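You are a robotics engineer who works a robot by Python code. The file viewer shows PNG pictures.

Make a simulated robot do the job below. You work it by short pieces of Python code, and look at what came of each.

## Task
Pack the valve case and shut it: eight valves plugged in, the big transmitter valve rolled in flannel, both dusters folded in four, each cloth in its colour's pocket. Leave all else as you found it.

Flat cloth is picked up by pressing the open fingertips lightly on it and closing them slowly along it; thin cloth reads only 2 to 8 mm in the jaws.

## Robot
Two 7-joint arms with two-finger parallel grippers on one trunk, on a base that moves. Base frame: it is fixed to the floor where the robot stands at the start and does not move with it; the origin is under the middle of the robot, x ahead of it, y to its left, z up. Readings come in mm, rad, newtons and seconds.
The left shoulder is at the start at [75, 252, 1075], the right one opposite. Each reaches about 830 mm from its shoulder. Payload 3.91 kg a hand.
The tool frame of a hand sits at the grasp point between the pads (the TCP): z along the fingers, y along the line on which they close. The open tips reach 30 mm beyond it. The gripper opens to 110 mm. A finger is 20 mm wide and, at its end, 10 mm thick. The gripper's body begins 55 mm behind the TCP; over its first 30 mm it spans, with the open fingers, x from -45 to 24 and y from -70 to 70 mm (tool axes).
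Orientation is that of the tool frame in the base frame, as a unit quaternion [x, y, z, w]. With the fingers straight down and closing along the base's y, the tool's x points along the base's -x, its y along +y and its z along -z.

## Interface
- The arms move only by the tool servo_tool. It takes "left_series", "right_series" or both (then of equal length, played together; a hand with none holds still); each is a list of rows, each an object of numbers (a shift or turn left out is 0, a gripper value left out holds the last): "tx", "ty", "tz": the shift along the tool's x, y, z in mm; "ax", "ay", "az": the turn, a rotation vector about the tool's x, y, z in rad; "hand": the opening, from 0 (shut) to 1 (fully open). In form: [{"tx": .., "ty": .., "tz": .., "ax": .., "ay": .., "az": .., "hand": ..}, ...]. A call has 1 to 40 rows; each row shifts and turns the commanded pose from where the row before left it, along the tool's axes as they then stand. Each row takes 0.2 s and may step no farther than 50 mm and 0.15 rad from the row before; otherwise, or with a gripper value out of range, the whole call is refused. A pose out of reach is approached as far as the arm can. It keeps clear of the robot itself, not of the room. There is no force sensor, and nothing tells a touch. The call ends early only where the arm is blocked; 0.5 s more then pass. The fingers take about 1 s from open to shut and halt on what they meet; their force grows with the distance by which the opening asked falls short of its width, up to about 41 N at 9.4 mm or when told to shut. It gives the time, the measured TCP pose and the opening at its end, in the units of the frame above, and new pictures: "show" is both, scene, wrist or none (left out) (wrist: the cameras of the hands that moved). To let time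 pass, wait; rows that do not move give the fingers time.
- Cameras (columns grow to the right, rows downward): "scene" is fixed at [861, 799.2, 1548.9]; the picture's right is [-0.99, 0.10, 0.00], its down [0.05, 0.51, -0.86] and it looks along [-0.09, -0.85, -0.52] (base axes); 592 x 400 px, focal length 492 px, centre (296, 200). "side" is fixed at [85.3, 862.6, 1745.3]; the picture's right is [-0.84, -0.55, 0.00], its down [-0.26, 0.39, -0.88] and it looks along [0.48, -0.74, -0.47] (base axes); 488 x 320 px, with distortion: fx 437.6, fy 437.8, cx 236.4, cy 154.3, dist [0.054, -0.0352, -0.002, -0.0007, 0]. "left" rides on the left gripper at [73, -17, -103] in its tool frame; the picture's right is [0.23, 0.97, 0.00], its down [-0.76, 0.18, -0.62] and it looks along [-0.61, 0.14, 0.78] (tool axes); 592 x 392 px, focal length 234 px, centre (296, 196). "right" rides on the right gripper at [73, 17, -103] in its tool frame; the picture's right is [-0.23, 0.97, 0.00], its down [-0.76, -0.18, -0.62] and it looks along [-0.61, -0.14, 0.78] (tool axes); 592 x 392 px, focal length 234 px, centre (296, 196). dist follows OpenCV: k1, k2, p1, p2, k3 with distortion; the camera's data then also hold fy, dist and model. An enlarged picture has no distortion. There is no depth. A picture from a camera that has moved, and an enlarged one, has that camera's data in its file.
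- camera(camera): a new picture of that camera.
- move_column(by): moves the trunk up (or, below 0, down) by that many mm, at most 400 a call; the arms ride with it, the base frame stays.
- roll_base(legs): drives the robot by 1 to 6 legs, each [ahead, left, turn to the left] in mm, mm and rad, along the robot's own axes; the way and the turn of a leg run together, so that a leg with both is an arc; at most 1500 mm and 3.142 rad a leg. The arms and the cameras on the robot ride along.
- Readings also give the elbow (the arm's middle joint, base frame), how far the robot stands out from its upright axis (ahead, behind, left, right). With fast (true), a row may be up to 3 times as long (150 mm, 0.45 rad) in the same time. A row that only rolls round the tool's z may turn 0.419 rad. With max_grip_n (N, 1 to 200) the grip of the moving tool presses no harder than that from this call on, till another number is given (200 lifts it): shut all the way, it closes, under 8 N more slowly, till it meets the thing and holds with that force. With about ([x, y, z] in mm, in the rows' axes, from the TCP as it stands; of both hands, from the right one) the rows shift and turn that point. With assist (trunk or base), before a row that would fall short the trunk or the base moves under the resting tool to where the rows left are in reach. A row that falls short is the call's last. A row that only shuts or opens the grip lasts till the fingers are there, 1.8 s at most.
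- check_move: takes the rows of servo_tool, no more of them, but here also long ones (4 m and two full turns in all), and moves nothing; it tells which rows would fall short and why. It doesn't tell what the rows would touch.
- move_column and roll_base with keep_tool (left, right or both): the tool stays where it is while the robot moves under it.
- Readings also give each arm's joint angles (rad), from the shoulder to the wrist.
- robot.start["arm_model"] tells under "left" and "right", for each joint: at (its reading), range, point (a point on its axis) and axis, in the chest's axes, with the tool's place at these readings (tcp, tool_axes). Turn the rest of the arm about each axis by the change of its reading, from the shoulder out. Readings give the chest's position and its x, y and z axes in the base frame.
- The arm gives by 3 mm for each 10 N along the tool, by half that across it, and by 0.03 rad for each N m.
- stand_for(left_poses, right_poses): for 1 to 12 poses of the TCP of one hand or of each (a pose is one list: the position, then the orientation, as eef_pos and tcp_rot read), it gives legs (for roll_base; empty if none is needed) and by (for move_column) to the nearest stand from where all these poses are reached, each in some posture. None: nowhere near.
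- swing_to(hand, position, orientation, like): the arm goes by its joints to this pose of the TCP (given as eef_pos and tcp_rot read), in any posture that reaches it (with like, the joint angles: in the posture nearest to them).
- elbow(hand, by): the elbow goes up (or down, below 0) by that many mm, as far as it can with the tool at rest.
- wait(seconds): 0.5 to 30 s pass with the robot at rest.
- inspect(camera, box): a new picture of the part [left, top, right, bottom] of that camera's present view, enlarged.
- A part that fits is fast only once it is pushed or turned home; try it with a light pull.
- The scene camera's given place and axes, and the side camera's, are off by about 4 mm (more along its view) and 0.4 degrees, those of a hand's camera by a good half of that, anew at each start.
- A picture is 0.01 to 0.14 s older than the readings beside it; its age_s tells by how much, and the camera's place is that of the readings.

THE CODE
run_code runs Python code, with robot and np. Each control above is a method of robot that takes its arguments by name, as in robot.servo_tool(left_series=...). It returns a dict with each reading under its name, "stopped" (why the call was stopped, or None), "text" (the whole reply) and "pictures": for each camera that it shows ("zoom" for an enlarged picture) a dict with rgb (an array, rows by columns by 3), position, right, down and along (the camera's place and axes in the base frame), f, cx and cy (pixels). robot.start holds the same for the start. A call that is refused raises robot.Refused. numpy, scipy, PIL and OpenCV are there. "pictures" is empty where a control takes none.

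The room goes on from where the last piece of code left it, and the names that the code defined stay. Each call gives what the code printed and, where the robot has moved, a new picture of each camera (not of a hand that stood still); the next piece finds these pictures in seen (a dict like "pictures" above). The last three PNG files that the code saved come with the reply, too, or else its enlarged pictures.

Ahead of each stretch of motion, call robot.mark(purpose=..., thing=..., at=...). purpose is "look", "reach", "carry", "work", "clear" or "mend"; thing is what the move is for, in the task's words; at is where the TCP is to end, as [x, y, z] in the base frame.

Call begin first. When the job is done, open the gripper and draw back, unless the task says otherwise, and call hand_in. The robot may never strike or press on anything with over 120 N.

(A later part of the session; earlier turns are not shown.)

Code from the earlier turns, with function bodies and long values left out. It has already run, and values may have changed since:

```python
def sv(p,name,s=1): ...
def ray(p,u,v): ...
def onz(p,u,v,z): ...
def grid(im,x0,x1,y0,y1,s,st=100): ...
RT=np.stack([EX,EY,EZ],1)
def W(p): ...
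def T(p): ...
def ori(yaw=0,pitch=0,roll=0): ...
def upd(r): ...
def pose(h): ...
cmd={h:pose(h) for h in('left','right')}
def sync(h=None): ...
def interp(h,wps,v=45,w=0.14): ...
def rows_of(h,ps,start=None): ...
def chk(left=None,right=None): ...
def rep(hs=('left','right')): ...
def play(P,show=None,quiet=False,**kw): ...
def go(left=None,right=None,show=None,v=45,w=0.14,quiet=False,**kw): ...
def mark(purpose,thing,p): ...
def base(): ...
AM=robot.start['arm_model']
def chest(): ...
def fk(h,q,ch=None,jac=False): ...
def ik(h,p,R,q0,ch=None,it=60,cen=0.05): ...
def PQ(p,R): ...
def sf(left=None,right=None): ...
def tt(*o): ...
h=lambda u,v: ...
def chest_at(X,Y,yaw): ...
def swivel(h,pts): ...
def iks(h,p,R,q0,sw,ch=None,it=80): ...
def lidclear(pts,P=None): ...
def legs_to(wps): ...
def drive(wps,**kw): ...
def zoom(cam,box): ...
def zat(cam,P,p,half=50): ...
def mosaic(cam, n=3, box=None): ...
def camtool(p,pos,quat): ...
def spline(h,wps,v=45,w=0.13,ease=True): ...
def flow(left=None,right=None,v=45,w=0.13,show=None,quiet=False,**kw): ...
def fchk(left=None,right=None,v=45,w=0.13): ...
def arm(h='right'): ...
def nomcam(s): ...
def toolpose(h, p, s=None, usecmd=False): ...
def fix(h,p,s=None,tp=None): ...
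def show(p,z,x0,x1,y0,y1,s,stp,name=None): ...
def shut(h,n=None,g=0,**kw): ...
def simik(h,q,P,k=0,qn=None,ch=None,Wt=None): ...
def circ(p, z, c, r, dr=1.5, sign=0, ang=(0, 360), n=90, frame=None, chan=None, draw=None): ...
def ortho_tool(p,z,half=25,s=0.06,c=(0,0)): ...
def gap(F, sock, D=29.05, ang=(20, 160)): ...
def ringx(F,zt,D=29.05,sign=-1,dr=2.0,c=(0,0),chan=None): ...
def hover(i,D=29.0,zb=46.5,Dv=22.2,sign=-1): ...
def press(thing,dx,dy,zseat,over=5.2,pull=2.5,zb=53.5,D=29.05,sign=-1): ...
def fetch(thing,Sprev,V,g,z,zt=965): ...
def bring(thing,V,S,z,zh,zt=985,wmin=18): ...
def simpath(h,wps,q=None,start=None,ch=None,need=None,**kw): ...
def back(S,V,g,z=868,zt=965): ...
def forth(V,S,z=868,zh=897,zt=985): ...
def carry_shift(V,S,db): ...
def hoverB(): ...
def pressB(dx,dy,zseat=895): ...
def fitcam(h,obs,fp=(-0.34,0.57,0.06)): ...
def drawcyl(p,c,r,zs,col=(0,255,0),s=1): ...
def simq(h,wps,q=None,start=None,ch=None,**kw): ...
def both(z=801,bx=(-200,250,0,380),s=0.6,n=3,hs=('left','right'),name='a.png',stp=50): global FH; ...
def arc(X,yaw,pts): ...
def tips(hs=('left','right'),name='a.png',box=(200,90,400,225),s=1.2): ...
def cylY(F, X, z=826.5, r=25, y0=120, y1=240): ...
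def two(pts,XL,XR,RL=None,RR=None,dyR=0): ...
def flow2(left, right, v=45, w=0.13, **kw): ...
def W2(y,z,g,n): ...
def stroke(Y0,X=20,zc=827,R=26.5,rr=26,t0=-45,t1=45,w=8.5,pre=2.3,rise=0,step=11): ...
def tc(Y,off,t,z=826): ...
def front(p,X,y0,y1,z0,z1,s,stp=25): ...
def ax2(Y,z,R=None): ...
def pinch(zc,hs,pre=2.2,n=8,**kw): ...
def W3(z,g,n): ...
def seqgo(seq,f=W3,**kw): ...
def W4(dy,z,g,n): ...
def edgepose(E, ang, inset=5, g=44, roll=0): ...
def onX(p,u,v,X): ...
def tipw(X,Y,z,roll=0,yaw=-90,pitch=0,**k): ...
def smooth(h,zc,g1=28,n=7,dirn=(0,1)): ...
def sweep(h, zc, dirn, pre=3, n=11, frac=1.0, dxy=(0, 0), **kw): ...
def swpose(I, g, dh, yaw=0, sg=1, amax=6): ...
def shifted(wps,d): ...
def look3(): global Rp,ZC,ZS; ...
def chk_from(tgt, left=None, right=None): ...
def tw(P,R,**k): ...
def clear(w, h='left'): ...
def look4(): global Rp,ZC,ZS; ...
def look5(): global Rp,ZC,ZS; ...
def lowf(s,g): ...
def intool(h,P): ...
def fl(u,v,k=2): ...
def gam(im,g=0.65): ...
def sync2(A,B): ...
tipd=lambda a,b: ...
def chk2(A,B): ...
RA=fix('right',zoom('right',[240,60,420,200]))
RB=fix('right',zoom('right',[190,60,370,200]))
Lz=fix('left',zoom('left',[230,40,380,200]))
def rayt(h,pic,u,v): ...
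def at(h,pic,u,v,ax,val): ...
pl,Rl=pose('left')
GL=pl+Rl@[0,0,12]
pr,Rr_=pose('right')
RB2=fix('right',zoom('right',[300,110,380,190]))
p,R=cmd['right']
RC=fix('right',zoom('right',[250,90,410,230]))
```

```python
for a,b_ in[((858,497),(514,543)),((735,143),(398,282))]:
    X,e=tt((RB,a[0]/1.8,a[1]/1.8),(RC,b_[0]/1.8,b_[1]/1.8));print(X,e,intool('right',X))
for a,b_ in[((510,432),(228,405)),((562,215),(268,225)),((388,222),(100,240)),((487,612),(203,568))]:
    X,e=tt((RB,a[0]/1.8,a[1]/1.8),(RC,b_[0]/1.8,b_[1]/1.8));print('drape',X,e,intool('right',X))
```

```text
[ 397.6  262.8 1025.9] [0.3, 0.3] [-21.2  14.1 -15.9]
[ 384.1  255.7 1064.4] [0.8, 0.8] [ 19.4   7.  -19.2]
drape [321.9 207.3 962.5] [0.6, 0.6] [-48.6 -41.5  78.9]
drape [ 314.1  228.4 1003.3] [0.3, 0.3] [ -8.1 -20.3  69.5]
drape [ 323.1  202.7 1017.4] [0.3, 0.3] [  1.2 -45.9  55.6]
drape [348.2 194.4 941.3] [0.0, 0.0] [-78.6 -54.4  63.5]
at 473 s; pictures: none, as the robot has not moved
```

```python
p,R=cmd['right']
play({'right':[(p+R@[0,10*s,0],R,60*(1-s)/110) for s in(0.25,0.5,0.7,0.87,1,1,1,1)]})
mark('carry','purple duster',[490,200,1130])
Lw=[tipw(300,200,1140),tipw(305,200,1100)]
Rr=[tipw(455,230,1068,pitch=-35),tipw(490,200,1100,pitch=0)]
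A,B=sync2(spline('left',Lw,16,0.1),spline('right',Rr,16,0.1))
def edged(a,b): return np.linalg.norm(a[0]+12*a[1][:,2]-b[0]-12*b[1][:,2])
print([round(edged(a,b)) for a,b in zip(A,B)])
if chk2(A,B) and max(edged(a,b) for a,b in zip(A,B))<196:
    play({'left':A,'right':B})
    Lp=fix('left',mosaic('left',2,(0,0,592,270)));sv(gam(Lp['rgb'],0.8),'a.png',1)
    Rp=fix('right',mosaic('right',2,(0,0,592,270)));sv(gam(Rp['rgb'],0.8),'b.png',1)
```

```text
t 474.3
right [ 400.8  258.2 1050.3] err [-0.8  0.2 -0.8] rot err [-0.2 -0.2  0.2] open 2.0 q [1.36, 0.88, -1.3, 1.78, -0.88, 0.79, -1.13] elb [ 791.    40.3 1141.5]
[183, 182, 182, 182, 183, 184, 184, 183, 183, 183, 183, 184, 185, 185]
14 every row is in reach
t 477.6
left [ 306.3  199.9 1131. ] err [ 1.3 -0.1  1. ] rot err [ 0.2 -0.   0.1] open 2.1 q [2.47, 0.12, -2.09, 1.73, 2.23, -1.14, -0.29] elb [  39.4   93.5 1430.3]
right [ 489.9  200.4 1129.4] err [-0.1  0.4 -0.6] rot err [ 0.1 -0.2  0. ] open 2.0 q [2.02, 0.79, -1.57, 2.02, -1.37, 1.64, -0.33] elb [ 771.7   72.  1293.1]
at 479 s; pictures: scene, right, left, side, a.png, b.png
```

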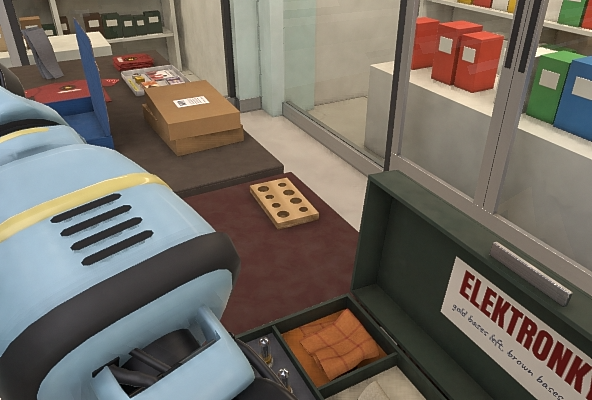

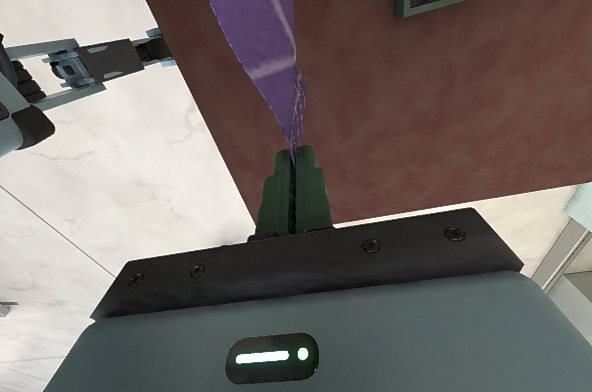

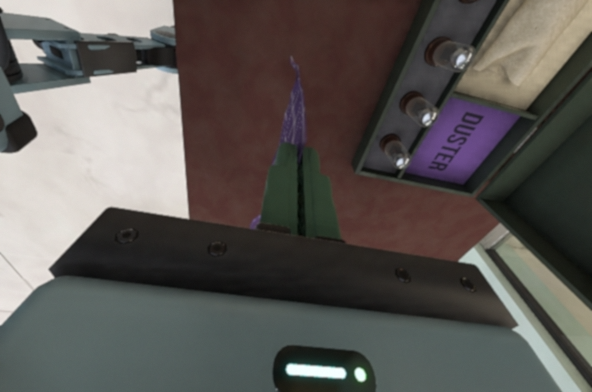

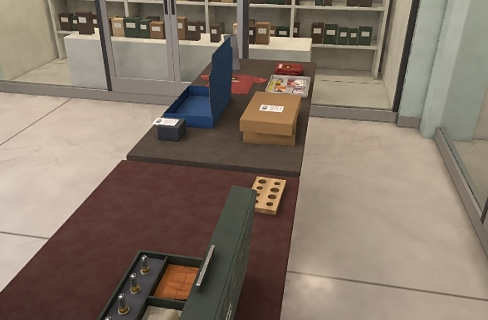

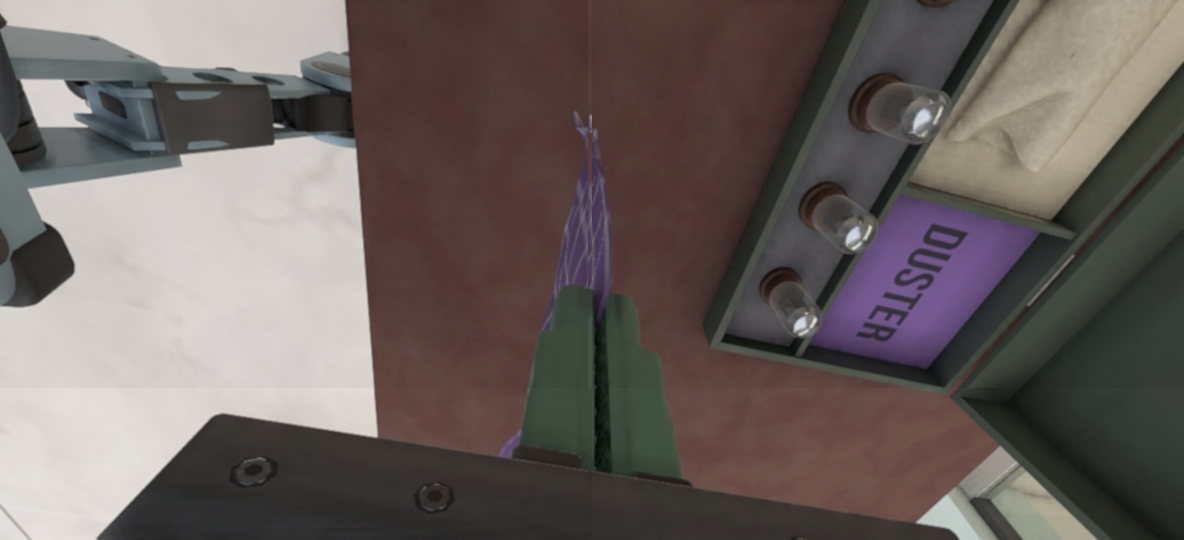

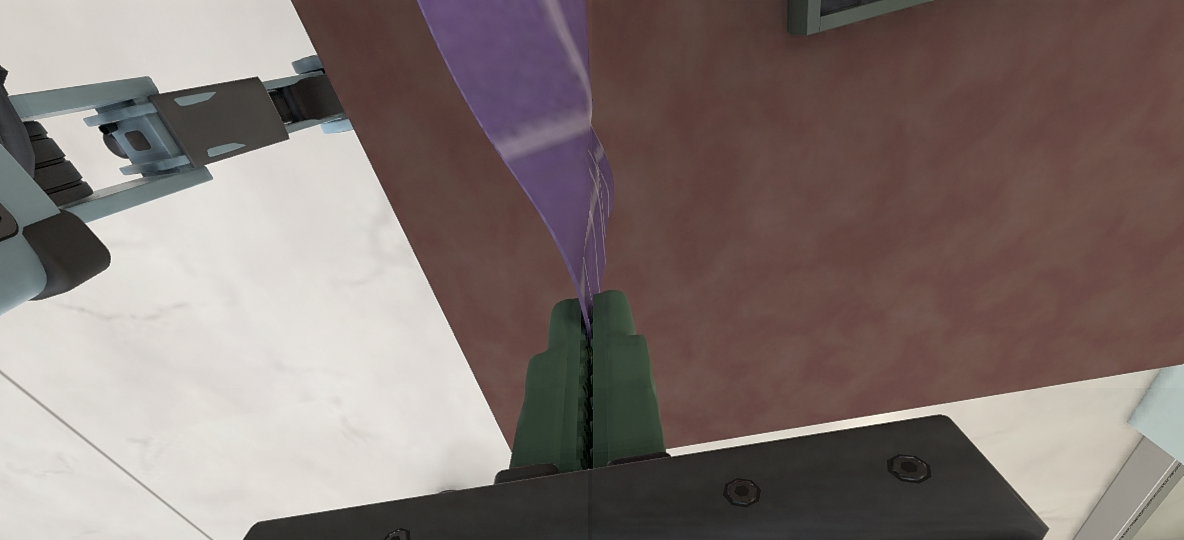

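```python
for u,v in[(590,330),(560,240),(505,165),(455,80),(420,0)]: print([T(onz(Rp,u,v,z)).round(0) for z in(1116,1110)])
print([onX(Lp,577,113,X).round(0) for X in(283,287,292)])
b=base()
XR=870;XL=XR-200;YB=238
for tgt in[(700,-272),(760,-272)]:
    pts=[(YB+30,1050,0),(YB,1010,0),(140,900,0),(75,850,0),(110,835,15),(215,815,35)]
    Lw=[tipw(XL,y,z,r) for y,z,r in pts];Rr=[tipw(XR,y,z,r) for y,z,r in pts]
    print(tgt,end=' ');chk_from(tgt,left=Lw,right=Rr)
    for yaw,roll in[(0,-75),(-180,75)]:
        print('  side',yaw,end=' ')
        chk_from(tgt,left=[tipw(XL-30,200,950)],right=[tipw(XR+20,200,900),tipw(XR+70,180,850,yaw=(yaw-90)/2,roll=roll/2),tipw(XR+60,178,800,yaw=yaw,roll=roll),tipw(868,178,800,yaw=yaw,roll=roll)])
```

```text
[array([ 483.,  201., 1116.]), array([ 486.,  200., 1110.])]
[array([ 455.,  200., 1116.]), array([ 457.,  199., 1110.])]
[array([ 435.,  192., 1116.]), array([ 436.,  191., 1110.])]
[array([ 417.,  187., 1116.]), array([ 418.,  186., 1110.])]
[array([ 404.,  186., 1116.]), array([ 403.,  184., 1110.])]
[array([283., 184., 878.]), array([287., 185., 849.]), array([292., 185., 813.])]
(700, -272) 16 rows: left hand would fall short: row 16 (row 16: the arm is stretched; short by 23.0 mm and 0.052 rad; the last pose is in reach with the trunk moved by -150.0 mm; with assist the robot looks for a place from which the rows are in reach)
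  side 0 23 rows: every row is in reach
  side -180 23 rows: every row is in reach
(760, -272) 17 rows: left hand would fall short: row 17 (row 17: the arm is stretched; short by 10.0 mm and 0.017 rad; the last pose is in reach with the trunk moved by -100.0 mm; with assist the robot looks for a place from which the rows are in reach)
right hand would fall short: row 17 (row 17: the arm is stretched; short by 5.0 mm and 0.017 rad; the last pose is in reach with the trunk moved by -100.0 mm; with assist the robot looks for a place from which the rows are in reach)
  side 0 23 rows: every row is in reach
  side -180 23 rows: every row is in reach
at 479 s; pictures: scene, side
```

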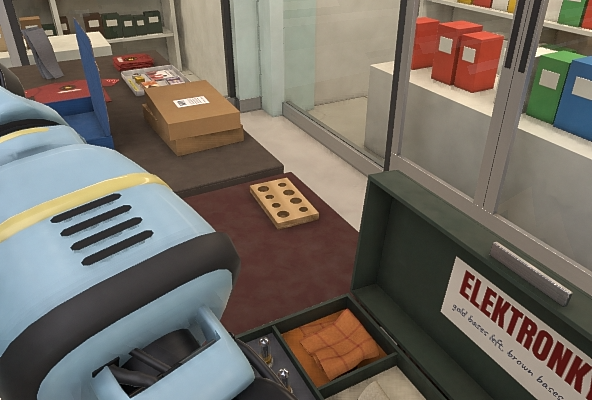

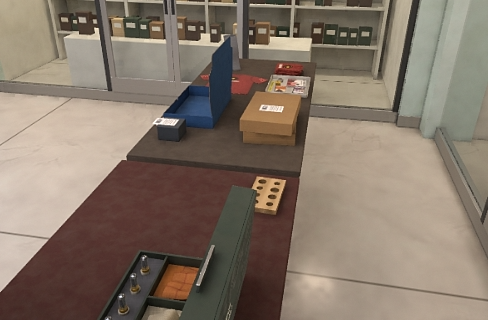

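```python
mark('carry','purple duster',[870,72,865])
drive([(752,-268,0)]);rep()
XR=870;XL=XR-186.5
def pair(pts,dyR=0,XL_=None,XR_=None):
    return [tipw(XL_ or XL,y,z,r) for y,z,r in pts],[tipw(XR_ or XR,y+dyR,z,r) for y,z,r in pts]
Lw,Rr=pair([(240,1075,0),(285,1040,0),(262,1005,0),(205,960,-8),(140,902,-12),(88,858,-8)])
L2,R2=pair([(72,835,0),(110,828,10),(170,826,22),(222,815,27)])
assert fchk(left=Lw+L2,right=Rr+R2)
A,B=sync2(spline('left',Lw,22,0.1),spline('right',Rr,22,0.1));print([round(edged(a,b)) for a,b in zip(A,B)])
play({'left':A,'right':B})
both(801,(620,930,20,300),0.5,stp=25)
sv(FH['right']['rgb'],'b.png',0.7)
```

```text
t 484.0 base [ 748.9 -263.4   -0.3] stopped None out [457.0, 280.0, 329.0, 531.0]
left [ 755.8  135.1 1130.5] err [0. 0. 0.] rot err [0. 0. 0.] open 2.1 q [2.47, 0.12, -2.09, 1.73, 2.23, -1.14, -0.29] elb [ 488.6   28.3 1431.6]
right [ 940.   134.9 1129. ] err [0. 0. 0.] rot err [0. 0. 0.] open 2.0 q [2.02, 0.79, -1.57, 2.02, -1.37, 1.64, -0.33] elb [1218.     3.  1289.7]
17 rows: every row is in reach
[184, 185, 185, 185, 186, 186, 187, 187, 187, 187, 187, 187, 187, 187, 187, 187, 187, 187, 187, 187, 187, 187, 186]
t 489.3
left [685.1  82.8 888. ] err [ 1.6 -1.   0.3] rot err [-0.1 -0.2 -0.2] open 2.1 q [1.92, 0.27, -2.23, 2.05, 1.21, -1.0, 0.32] elb [ 436.5   84.9 1255.9]
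right [870.8  82.7 889.4] err [ 0.8 -1.1  1.7] rot err [ 0.2 -0.1  0.1] open 2.0 q [1.6, 0.59, -1.9, 2.13, -2.1, 1.31, 0.08] elb [1164.9   42.1 1170.2]
at 489 s; pictures: scene, right, left, side, a.png, b.png
```

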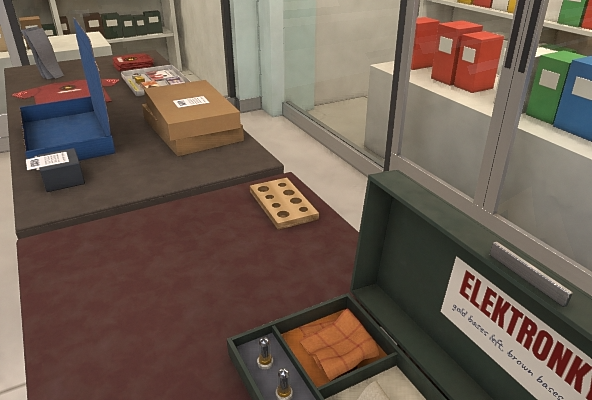

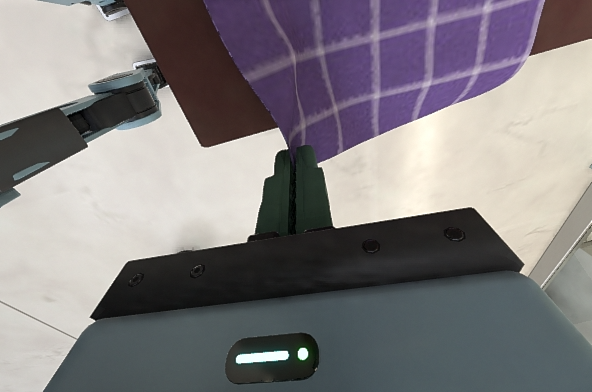

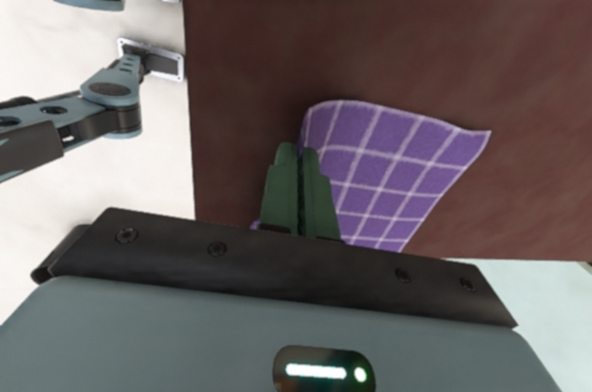

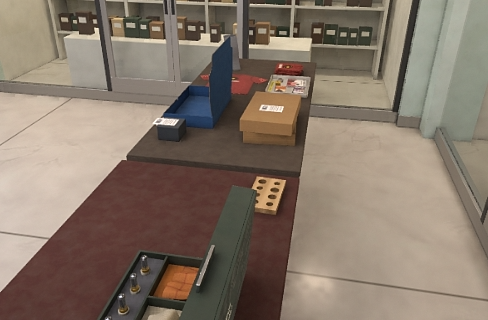

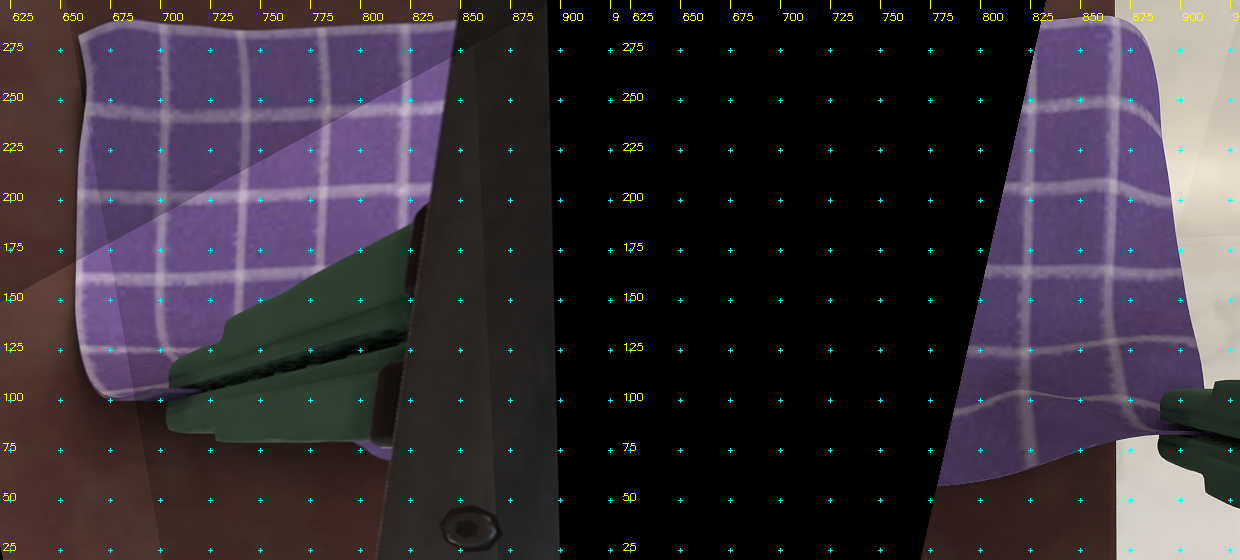

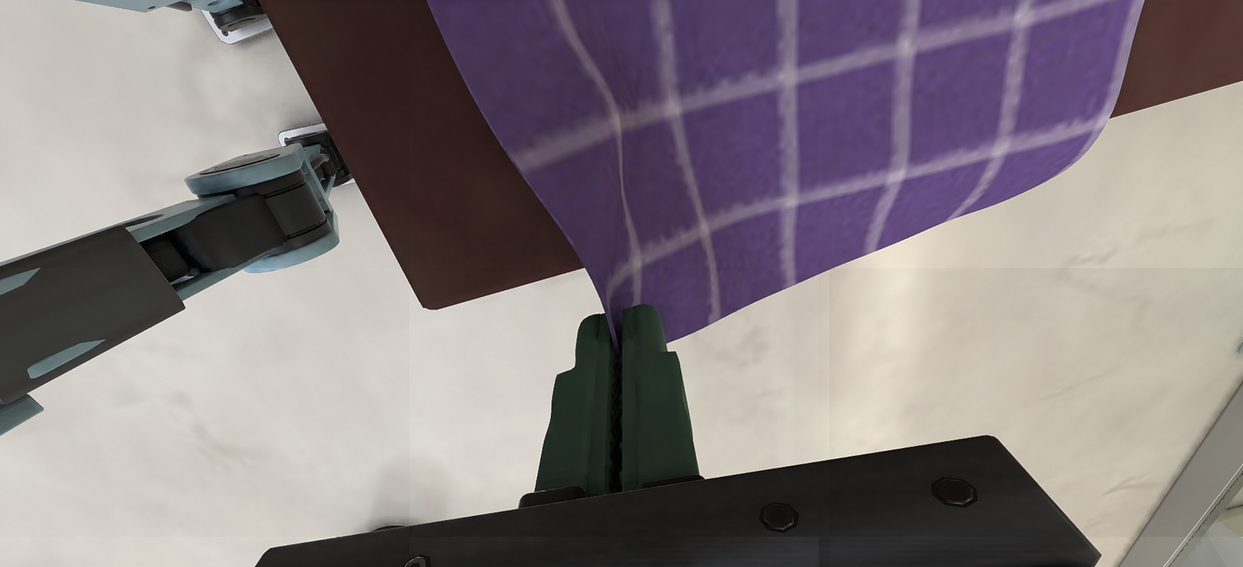

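```python
mark('work','purple duster',[868,32,865])
Lw=[tipw(674,62,850,-12),tipw(668,34,836,-12),tipw(668,30,830,0)]
Rr=[tipw(868,62,850,-12),tipw(866,34,836,-12),tipw(866,30,830,0)]
L2,R2=pair([(75,826,12),(160,826,22),(222,815,27)],0,668,866)
assert fchk(left=Lw+L2,right=Rr+R2)
flow2(Lw,Rr,v=12,w=0.1)
both(801,(620,930,0,280),0.5,stp=25)
sv(FH['right']['rgb'],'b.png',0.7)
```

```text
10 rows: every row is in reach
t 491.7
left [668.7  28.9 860.8] err [ 0.7 -1.1  0.8] rot err [-0.  -0.2  0.1] open 2.1 q [1.81, 0.33, -2.22, 2.11, 1.21, -1.02, 0.32] elb [ 416.5   82.4 1221.5]
right [866.9  31.  860.6] err [0.9 1.  0.6] rot err [0.  0.2 0. ] open 2.0 q [1.53, 0.57, -1.93, 2.15, -2.05, 1.3, 0.12] elb [1159.    38.9 1146.8]
at 492 s; pictures: scene, right, left, side, a.png, b.png
```

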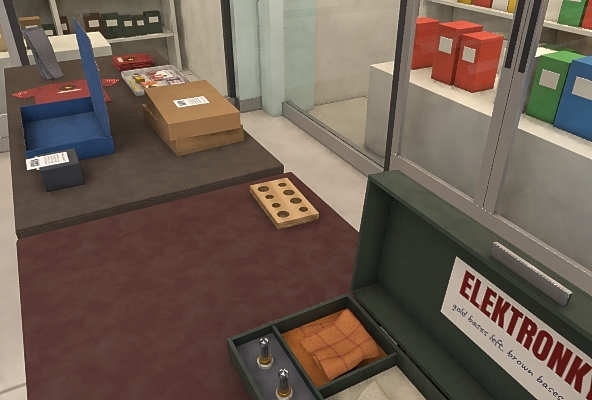

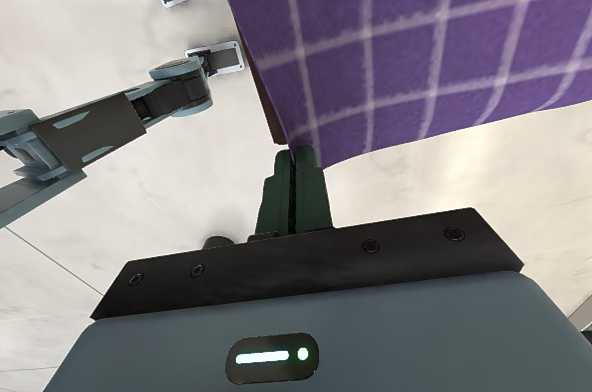

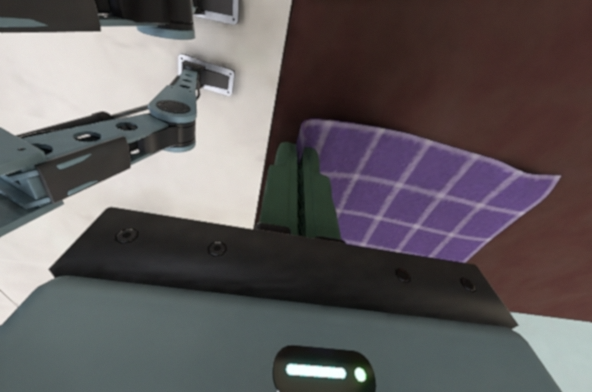

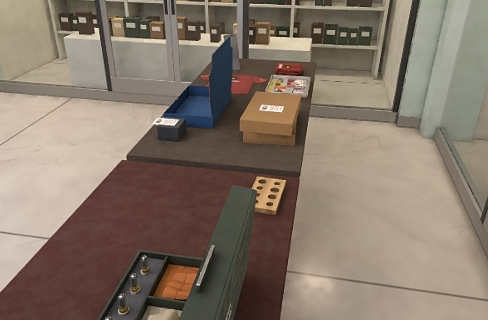

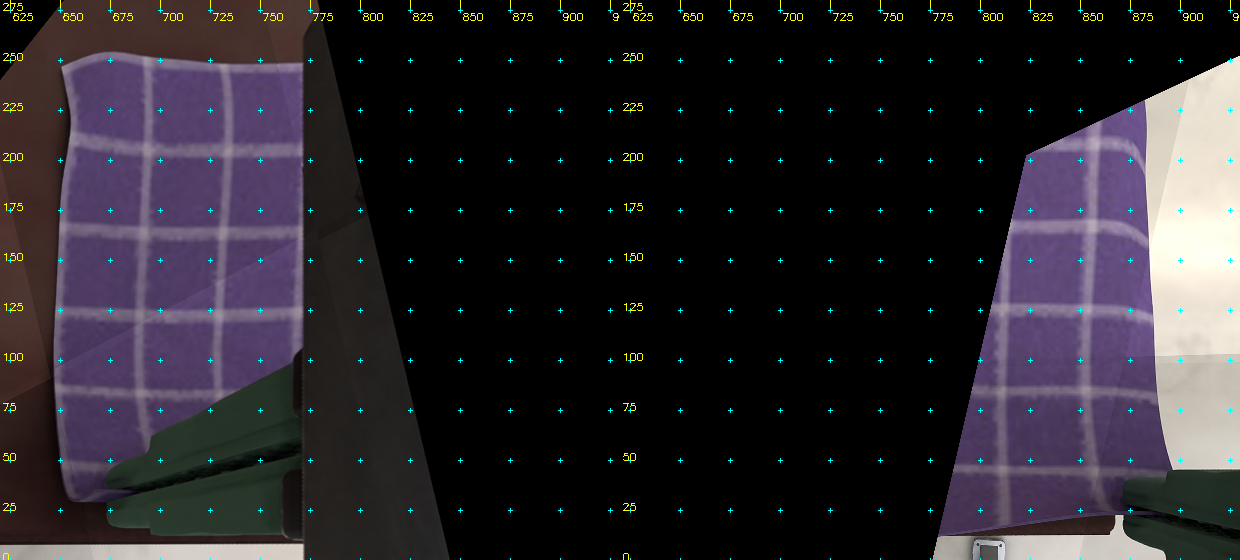

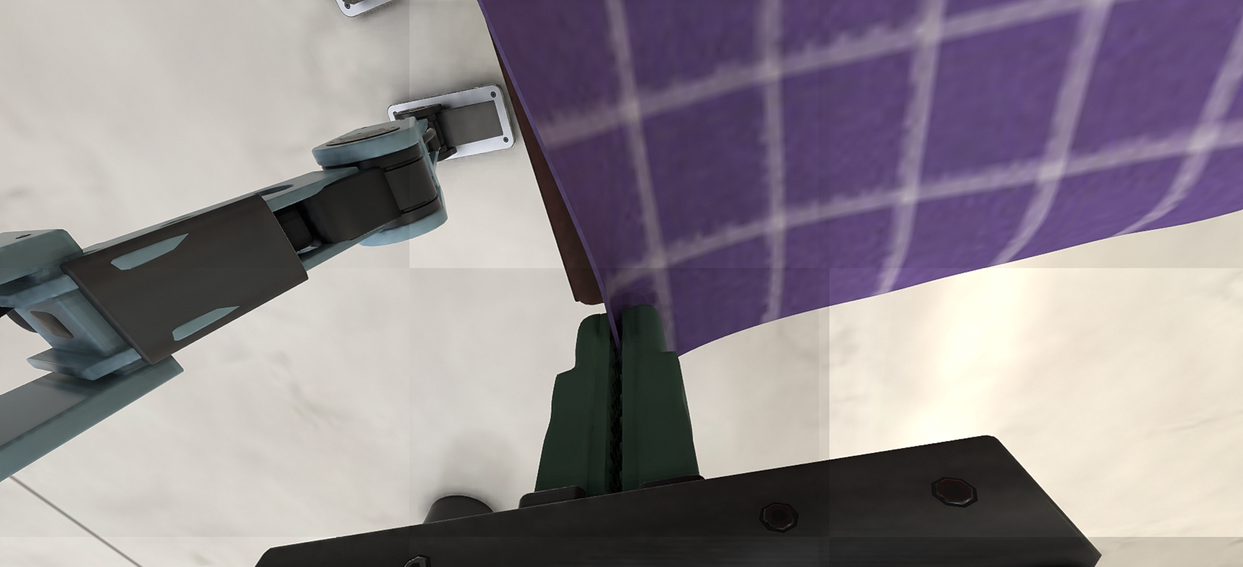

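```python
pts=[(668,72,830,14),(671,150,829,24),(674,205,824,27),(675,226,818,26)]
Lw=[tipw(x,y,z,r) for x,y,z,r in pts];Rr=[tipw(x+200,y,z,r) for x,y,z,r in pts]
assert fchk(left=Lw,right=Rr)
mark('work','purple duster',Rr[-1]['p'])
flow2(Lw,Rr,v=14,w=0.1)
both(803,(620,930,60,300),0.5,stp=25)
sv(np.hstack([FH[h]['rgb'][:700,450:1350] for h in('left','right')]),'b.png',0.75)
```

```text
7 rows: every row is in reach
t 495.6
left [676.6 237.1 845.6] err [ 1.6 -2.1  0.6] rot err [ 0.3 -0.2  0.1] open 2.1 q [1.54, -0.01, -1.95, 0.6, 2.0, -1.52, -1.0] elb [ 531.5   77.2 1138.2]
right [875.9 238.7 847. ] err [ 0.9 -0.4  2. ] rot err [-0.  -0.3 -0.2] open 2.0 q [1.49, 0.13, -1.74, 0.72, -1.37, 1.58, -0.99] elb [1017.    71.3 1127.4]
at 496 s; pictures: scene, right, left, side, a.png, b.png
```

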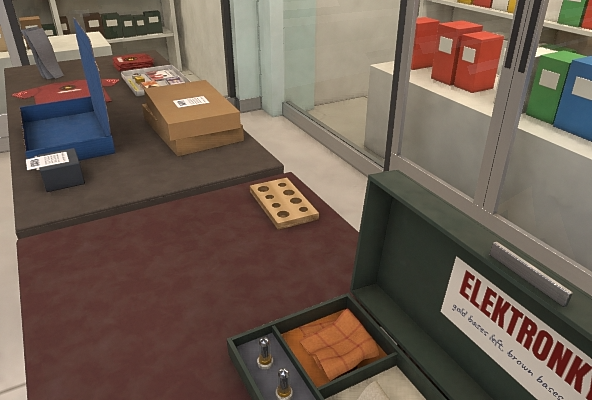

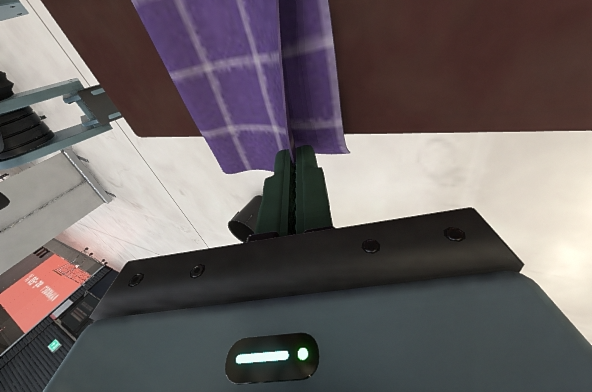

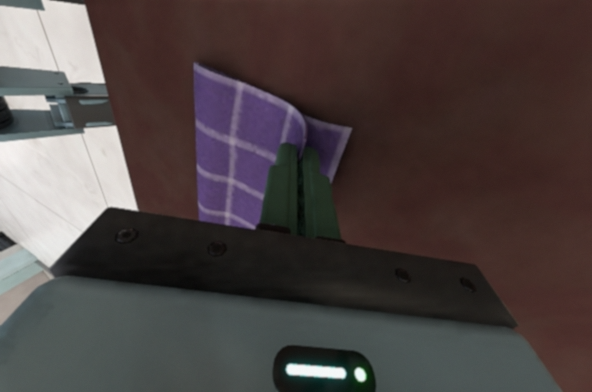

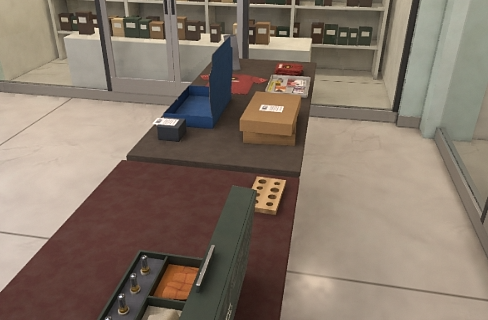

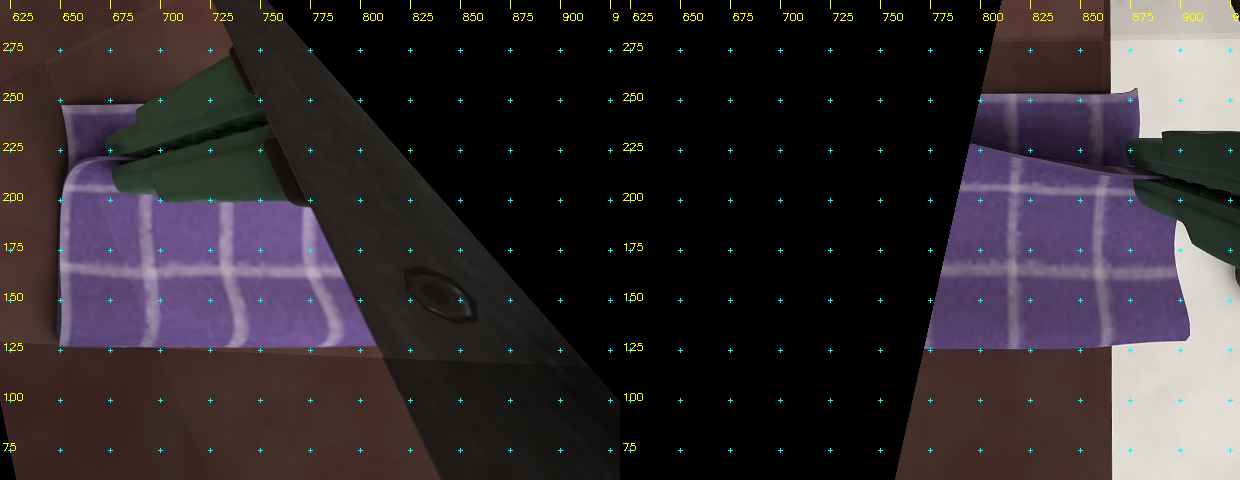

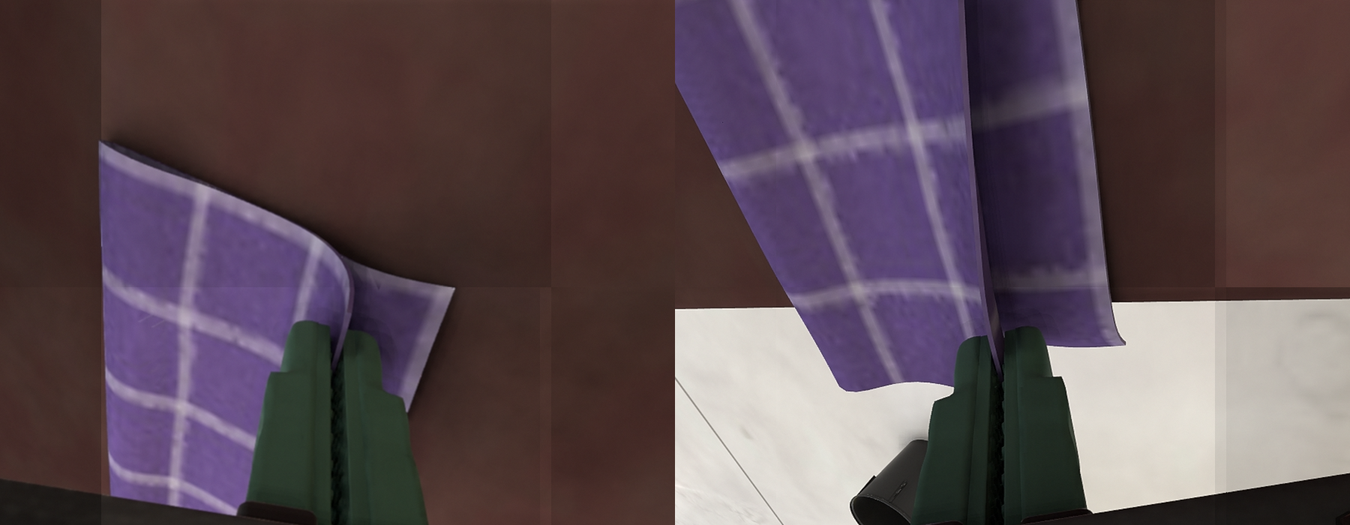

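```python
mark('clear','purple duster',[965,188,806])
def rel(x): return [tipw(x,228,819,24,g=16,n=3),tipw(x,250,822,10,g=18,v=8),tipw(x,252,850,4,g=24,v=14)]
Lw=rel(675)+[tipw(640,215,915,0,pitch=12,g=30,v=25)]
Rr=rel(875)+[tipw(915,225,872,yaw=-55,roll=-15,pitch=-15,g=40,v=25),tipw(940,195,835,yaw=-15,roll=-55,g=50,v=25),tipw(928,188,802,yaw=0,roll=-84,g=54,v=20)]
assert fchk(left=Lw,right=Rr+[tipw(873,188,802,yaw=0,roll=-84)])
flow(left=Lw,right=Rr,v=20,w=0.14)
Lp=fix('left',mosaic('left',3,(0,0,592,270)));Rp=fix('right',mosaic('right',3,(0,0,592,270)))
sv(np.hstack([show(Lp,803,620,930,80,290,0.5,25),show(Rp,803,620,930,80,290,0.5,25)]),'a.png')
sv(gam(Rp['rgb'],0.8),'b.png',0.7)
```

```text
26 rows: right hand would fall short: row 22, 23, 24, 25 (row 22: joint 7 at its end (1 is at the shoulder); short by 14.0 mm and 0.122 rad; another posture of the arm reaches the last pose; with assist the robot looks for a place from which the rows are in reach)
Traceback (most recent call last):
  File "code184", line 5, in <module>
    assert fchk(left=Lw,right=Rr+[tipw(873,188,802,yaw=0,roll=-84)])
           ~~~~^^^^^^^^^^^^^^^^^^^^^^^^^^^^^^^^^^^^^^^^^^^^^^^^^^^^^
AssertionError
at 496 s; pictures: scene, side
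```

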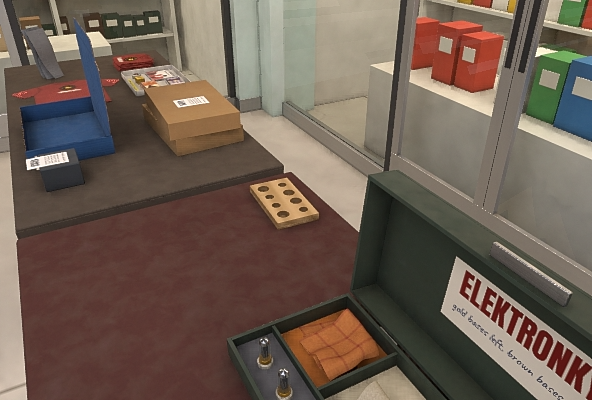

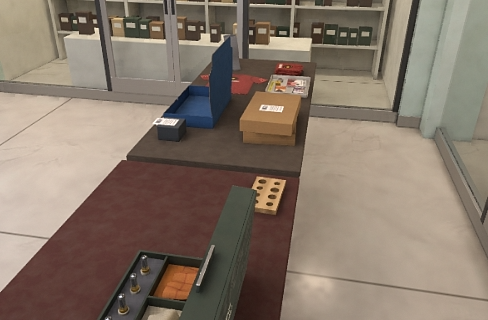

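```python
opts={}
for nm,mid,yaw,roll in[('a',[tipw(915,215,880,yaw=-50,roll=-20,pitch=-20,g=40),tipw(935,195,840,yaw=-20,roll=-55,pitch=-8,g=50)],0,-72),
                   ('b',[tipw(905,215,880,yaw=-90,pitch=-45,g=40),tipw(925,195,850,yaw=-40,roll=-55,pitch=-30,g=50)],0,-78),
                   ('c',[tipw(915,215,880,yaw=-50,roll=-20,pitch=-20,g=40),tipw(935,195,840,yaw=-20,roll=-55,pitch=-8,g=50)],-6,-78),
                   ('d',[tipw(915,215,880,yaw=-130,roll=20,pitch=-20,g=40),tipw(935,195,840,yaw=-165,roll=55,pitch=-8,g=50)],-180,84)]:
    w=rel(875)+mid+[tipw(920,188,810,yaw=yaw,roll=roll,g=54,v=20)]
    opts[nm]=w;print(nm,end=' ');fchk(right=w+[tipw(873,188,802,yaw=yaw,roll=roll)]);simq('right',w+[tipw(873,188,802,yaw=yaw,roll=roll)])
print(AM['right']['range'])
```

```text
a 24 rows: right hand would fall short: row 22, 23 (row 22: joint 7 at its end (1 is at the shoulder); short by 10.0 mm and 0.105 rad; another posture of the arm reaches the last pose; with assist the robot looks for a place from which the rows are in reach)
24 end q [0.65, 0.48, -0.59, 1.13, -1.19, 1.25, -3.0] elbow [1140.3  -98.1  970.5] low elbow 971 margin 0.0 j 7 err 0.2
b 27 rows: right hand would fall short: row 24, 25, 26 (row 24: joint 7 at its end (1 is at the shoulder); short by 5.0 mm and 0.087 rad; another posture of the arm reaches the last pose; with assist the robot looks for a place from which the rows are in reach)
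27 end q [0.61, 0.35, -0.38, 1.02, -1.28, 1.41, -3.0] elbow [1107.5 -101.1  954.5] low elbow 954 margin 0.0 j 7 err 0.1
c 24 rows: right hand would fall short: row 21, 22, 23 (row 21: joint 7 at its end (1 is at the shoulder); short by 4.0 mm and 0.035 rad; another posture of the arm reaches the last pose; with assist the robot looks for a place from which the rows are in reach)
24 end q [0.54, 0.41, -0.42, 1.14, -1.2, 1.25, -3.0] elbow [1123.7 -123.4  950.6] low elbow 951 margin 0.0 j 7 err 0.2
d 25 rows: every row is in reach
25 end q [0.91, 0.55, -1.25, 0.89, -0.38, 1.22, -0.6] elbow [1153.3  -50.7 1010.8] low elbow 1011 margin 0.63 j 6 err 0.0
[[-1.15192, 2.96706], [-0.40143, 2.56563], [-2.56563, 2.56563], [0.03491, 2.51327], [-2.86234, 2.86234], [-2.00713, 2.00713], [-3.00197, 3.00197]]
at 496 s; pictures: scene, side
```

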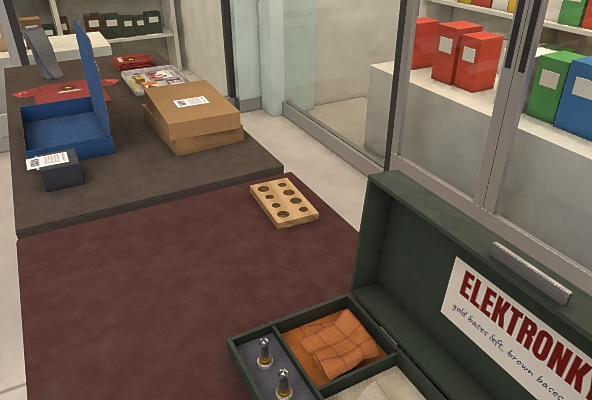

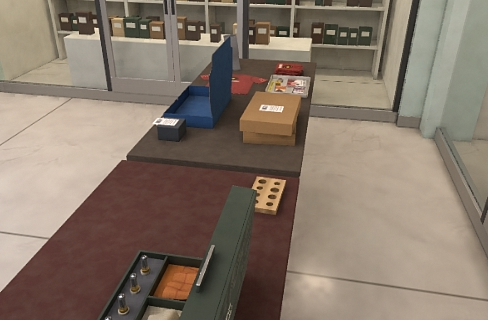

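```python
rep()
import inspect as _insp
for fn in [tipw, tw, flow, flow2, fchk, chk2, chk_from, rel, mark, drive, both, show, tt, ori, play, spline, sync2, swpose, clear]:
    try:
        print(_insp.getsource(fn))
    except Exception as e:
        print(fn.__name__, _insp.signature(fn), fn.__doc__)
for k,v in opts.items():
    print(k)
    for w in v: print('   ', w)
print(rel(675))
```

```text
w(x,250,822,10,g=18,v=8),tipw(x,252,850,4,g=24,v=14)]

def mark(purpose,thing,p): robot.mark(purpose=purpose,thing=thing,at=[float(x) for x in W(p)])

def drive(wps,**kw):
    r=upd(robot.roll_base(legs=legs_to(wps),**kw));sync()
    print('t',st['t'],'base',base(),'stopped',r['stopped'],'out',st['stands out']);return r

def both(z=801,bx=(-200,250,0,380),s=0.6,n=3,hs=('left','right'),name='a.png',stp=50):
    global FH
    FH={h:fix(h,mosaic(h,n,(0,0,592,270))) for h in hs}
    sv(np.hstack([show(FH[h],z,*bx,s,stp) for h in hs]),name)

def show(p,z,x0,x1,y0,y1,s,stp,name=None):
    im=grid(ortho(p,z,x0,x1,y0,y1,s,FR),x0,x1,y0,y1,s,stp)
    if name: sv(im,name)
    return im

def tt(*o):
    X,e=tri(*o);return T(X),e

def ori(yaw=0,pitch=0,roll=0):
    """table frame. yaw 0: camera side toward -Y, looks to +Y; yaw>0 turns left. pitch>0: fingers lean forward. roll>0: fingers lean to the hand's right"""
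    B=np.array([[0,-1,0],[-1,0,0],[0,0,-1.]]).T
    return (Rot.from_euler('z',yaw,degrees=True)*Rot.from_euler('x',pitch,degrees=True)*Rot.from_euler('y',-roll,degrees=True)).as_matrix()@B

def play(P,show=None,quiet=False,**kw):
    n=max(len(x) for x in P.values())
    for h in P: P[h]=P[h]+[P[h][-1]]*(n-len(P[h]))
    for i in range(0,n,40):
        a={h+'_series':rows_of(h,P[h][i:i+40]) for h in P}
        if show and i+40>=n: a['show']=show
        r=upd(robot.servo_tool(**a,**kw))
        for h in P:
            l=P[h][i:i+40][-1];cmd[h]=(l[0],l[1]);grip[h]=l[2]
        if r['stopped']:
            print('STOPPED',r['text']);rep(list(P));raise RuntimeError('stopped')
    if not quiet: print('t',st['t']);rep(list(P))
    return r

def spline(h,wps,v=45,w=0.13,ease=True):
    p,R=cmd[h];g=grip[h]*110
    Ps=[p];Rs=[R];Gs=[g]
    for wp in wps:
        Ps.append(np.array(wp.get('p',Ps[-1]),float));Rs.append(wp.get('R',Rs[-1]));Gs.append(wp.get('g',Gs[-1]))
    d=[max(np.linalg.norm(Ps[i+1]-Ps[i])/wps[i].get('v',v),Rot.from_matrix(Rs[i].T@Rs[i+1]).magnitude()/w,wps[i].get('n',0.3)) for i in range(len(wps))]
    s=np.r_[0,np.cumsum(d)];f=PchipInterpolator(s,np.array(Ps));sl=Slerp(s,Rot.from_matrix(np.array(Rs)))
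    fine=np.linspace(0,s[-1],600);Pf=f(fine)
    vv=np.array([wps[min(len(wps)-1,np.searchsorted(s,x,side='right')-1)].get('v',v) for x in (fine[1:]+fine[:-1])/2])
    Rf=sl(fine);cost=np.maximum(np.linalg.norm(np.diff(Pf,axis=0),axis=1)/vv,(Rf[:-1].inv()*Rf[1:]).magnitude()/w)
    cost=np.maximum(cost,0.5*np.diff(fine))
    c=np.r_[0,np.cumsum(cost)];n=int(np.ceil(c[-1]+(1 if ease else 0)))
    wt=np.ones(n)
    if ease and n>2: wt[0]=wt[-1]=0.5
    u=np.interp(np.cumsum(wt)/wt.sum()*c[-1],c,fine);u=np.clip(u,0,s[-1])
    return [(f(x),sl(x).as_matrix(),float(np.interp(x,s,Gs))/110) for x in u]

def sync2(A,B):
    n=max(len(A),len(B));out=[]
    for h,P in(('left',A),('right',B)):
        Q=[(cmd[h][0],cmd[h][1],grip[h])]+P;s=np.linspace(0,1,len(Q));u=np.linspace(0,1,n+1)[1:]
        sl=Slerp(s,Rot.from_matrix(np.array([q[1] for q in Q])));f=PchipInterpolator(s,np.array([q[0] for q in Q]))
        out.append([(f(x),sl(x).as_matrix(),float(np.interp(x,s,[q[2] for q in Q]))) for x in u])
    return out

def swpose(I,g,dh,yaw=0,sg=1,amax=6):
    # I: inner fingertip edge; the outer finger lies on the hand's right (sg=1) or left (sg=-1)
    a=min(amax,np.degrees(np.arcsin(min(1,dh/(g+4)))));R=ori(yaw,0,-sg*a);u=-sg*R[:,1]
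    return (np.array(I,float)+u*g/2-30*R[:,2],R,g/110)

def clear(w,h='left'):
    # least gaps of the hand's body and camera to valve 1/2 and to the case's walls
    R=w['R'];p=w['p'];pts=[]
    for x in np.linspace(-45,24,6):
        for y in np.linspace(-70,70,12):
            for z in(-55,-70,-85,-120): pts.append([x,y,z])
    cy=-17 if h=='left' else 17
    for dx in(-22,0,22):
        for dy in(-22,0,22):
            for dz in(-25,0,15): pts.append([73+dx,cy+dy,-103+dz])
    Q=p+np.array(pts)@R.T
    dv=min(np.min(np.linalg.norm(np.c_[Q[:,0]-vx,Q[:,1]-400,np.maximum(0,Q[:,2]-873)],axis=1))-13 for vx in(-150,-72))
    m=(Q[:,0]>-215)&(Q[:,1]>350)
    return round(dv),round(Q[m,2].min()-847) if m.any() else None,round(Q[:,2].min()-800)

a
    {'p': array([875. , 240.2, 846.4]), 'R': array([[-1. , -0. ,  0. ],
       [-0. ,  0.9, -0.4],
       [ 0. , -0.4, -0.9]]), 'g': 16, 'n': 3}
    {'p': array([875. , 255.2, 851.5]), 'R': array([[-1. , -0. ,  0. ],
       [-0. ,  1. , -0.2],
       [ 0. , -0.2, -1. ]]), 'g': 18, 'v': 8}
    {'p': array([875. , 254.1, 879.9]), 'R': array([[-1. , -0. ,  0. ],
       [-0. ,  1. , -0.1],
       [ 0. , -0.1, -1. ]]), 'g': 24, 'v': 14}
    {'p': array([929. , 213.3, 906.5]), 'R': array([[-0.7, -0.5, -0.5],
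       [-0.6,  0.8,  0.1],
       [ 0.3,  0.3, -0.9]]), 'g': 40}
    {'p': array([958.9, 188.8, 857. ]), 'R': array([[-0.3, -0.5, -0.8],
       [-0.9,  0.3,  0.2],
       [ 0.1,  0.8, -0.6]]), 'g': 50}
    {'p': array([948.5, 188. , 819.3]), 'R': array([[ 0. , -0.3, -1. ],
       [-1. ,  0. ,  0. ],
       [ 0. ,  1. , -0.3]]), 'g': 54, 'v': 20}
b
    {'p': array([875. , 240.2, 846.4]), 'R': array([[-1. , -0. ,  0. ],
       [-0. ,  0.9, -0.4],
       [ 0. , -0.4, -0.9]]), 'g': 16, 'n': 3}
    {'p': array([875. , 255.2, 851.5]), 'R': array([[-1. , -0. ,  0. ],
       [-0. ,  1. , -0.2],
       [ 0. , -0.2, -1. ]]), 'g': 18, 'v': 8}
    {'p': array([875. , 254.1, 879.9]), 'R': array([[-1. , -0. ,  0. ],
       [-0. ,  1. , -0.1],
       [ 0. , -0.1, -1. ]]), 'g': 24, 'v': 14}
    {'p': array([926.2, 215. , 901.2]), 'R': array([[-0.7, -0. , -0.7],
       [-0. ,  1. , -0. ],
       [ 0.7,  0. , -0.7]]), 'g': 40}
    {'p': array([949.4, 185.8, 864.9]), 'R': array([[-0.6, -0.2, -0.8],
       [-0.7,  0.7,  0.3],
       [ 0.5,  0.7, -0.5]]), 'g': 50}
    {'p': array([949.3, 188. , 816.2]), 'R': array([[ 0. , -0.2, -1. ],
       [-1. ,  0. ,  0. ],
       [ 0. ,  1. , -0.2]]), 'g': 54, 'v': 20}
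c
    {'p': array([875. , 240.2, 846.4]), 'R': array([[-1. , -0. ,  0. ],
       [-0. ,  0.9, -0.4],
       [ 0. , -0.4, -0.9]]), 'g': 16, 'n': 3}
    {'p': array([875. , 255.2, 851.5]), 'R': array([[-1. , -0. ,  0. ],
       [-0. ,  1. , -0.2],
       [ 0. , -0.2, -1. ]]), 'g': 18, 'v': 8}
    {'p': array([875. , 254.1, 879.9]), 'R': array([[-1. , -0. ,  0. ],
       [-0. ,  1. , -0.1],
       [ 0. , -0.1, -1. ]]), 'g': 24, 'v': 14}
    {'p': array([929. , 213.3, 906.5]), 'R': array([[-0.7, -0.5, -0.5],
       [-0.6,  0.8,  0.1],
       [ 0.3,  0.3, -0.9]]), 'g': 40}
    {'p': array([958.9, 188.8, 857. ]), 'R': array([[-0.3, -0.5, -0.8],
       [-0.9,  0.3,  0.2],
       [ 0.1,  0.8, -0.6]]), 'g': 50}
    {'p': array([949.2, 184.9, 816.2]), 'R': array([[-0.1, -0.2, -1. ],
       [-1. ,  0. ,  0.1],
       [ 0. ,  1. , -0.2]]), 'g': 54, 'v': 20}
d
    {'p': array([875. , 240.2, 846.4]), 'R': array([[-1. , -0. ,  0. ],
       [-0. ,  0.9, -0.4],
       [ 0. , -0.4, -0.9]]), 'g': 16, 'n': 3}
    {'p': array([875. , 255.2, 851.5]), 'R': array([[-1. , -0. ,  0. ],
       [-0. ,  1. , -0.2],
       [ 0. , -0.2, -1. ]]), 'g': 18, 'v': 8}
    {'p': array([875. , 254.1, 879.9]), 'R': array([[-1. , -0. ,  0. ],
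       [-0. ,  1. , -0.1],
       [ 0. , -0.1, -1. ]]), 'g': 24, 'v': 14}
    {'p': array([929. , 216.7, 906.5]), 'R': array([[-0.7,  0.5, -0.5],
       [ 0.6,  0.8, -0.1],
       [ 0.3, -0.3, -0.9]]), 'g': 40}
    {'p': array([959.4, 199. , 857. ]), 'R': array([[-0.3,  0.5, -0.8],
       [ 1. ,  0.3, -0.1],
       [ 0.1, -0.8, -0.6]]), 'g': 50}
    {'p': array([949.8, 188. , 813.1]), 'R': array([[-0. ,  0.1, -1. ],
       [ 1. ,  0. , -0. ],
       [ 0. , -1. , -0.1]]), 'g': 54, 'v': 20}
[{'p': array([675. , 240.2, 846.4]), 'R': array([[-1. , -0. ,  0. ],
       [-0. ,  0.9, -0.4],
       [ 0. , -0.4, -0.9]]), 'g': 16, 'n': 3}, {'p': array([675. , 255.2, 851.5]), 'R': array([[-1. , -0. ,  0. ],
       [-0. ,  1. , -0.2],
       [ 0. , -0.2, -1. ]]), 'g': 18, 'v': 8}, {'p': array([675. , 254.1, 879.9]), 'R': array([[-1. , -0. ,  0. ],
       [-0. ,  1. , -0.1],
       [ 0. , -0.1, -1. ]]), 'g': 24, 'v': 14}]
at 496 s; pictures: none, as the robot has not moved
```

```python
rep()
pl=robot.camera(camera='left')['pictures']['left'];pr=robot.camera(camera='right')['pictures']['right']
sv(np.hstack([pl['rgb'],pr['rgb']]),'a.png',1.5)
ps=robot.camera(camera='scene')['pictures']['scene'];pd=robot.camera(camera='side')['pictures']['side']
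sv(ps['rgb'],'b.png',2)
```

```text
left [676.6 237.1 845.6] err [ 1.6 -2.1  0.6] rot err [ 0.3 -0.2  0.1] open 2.1 q [1.54, -0.01, -1.95, 0.6, 2.0, -1.52, -1.0] elb [ 531.5   77.2 1138.2]
right [875.9 238.7 847. ] err [ 0.9 -0.4  2. ] rot err [-0.  -0.3 -0.2] open 2.0 q [1.49, 0.13, -1.74, 0.72, -1.37, 1.58, -0.99] elb [1017.    71.3 1127.4]
at 496 s; pictures: a.png, b.png
```

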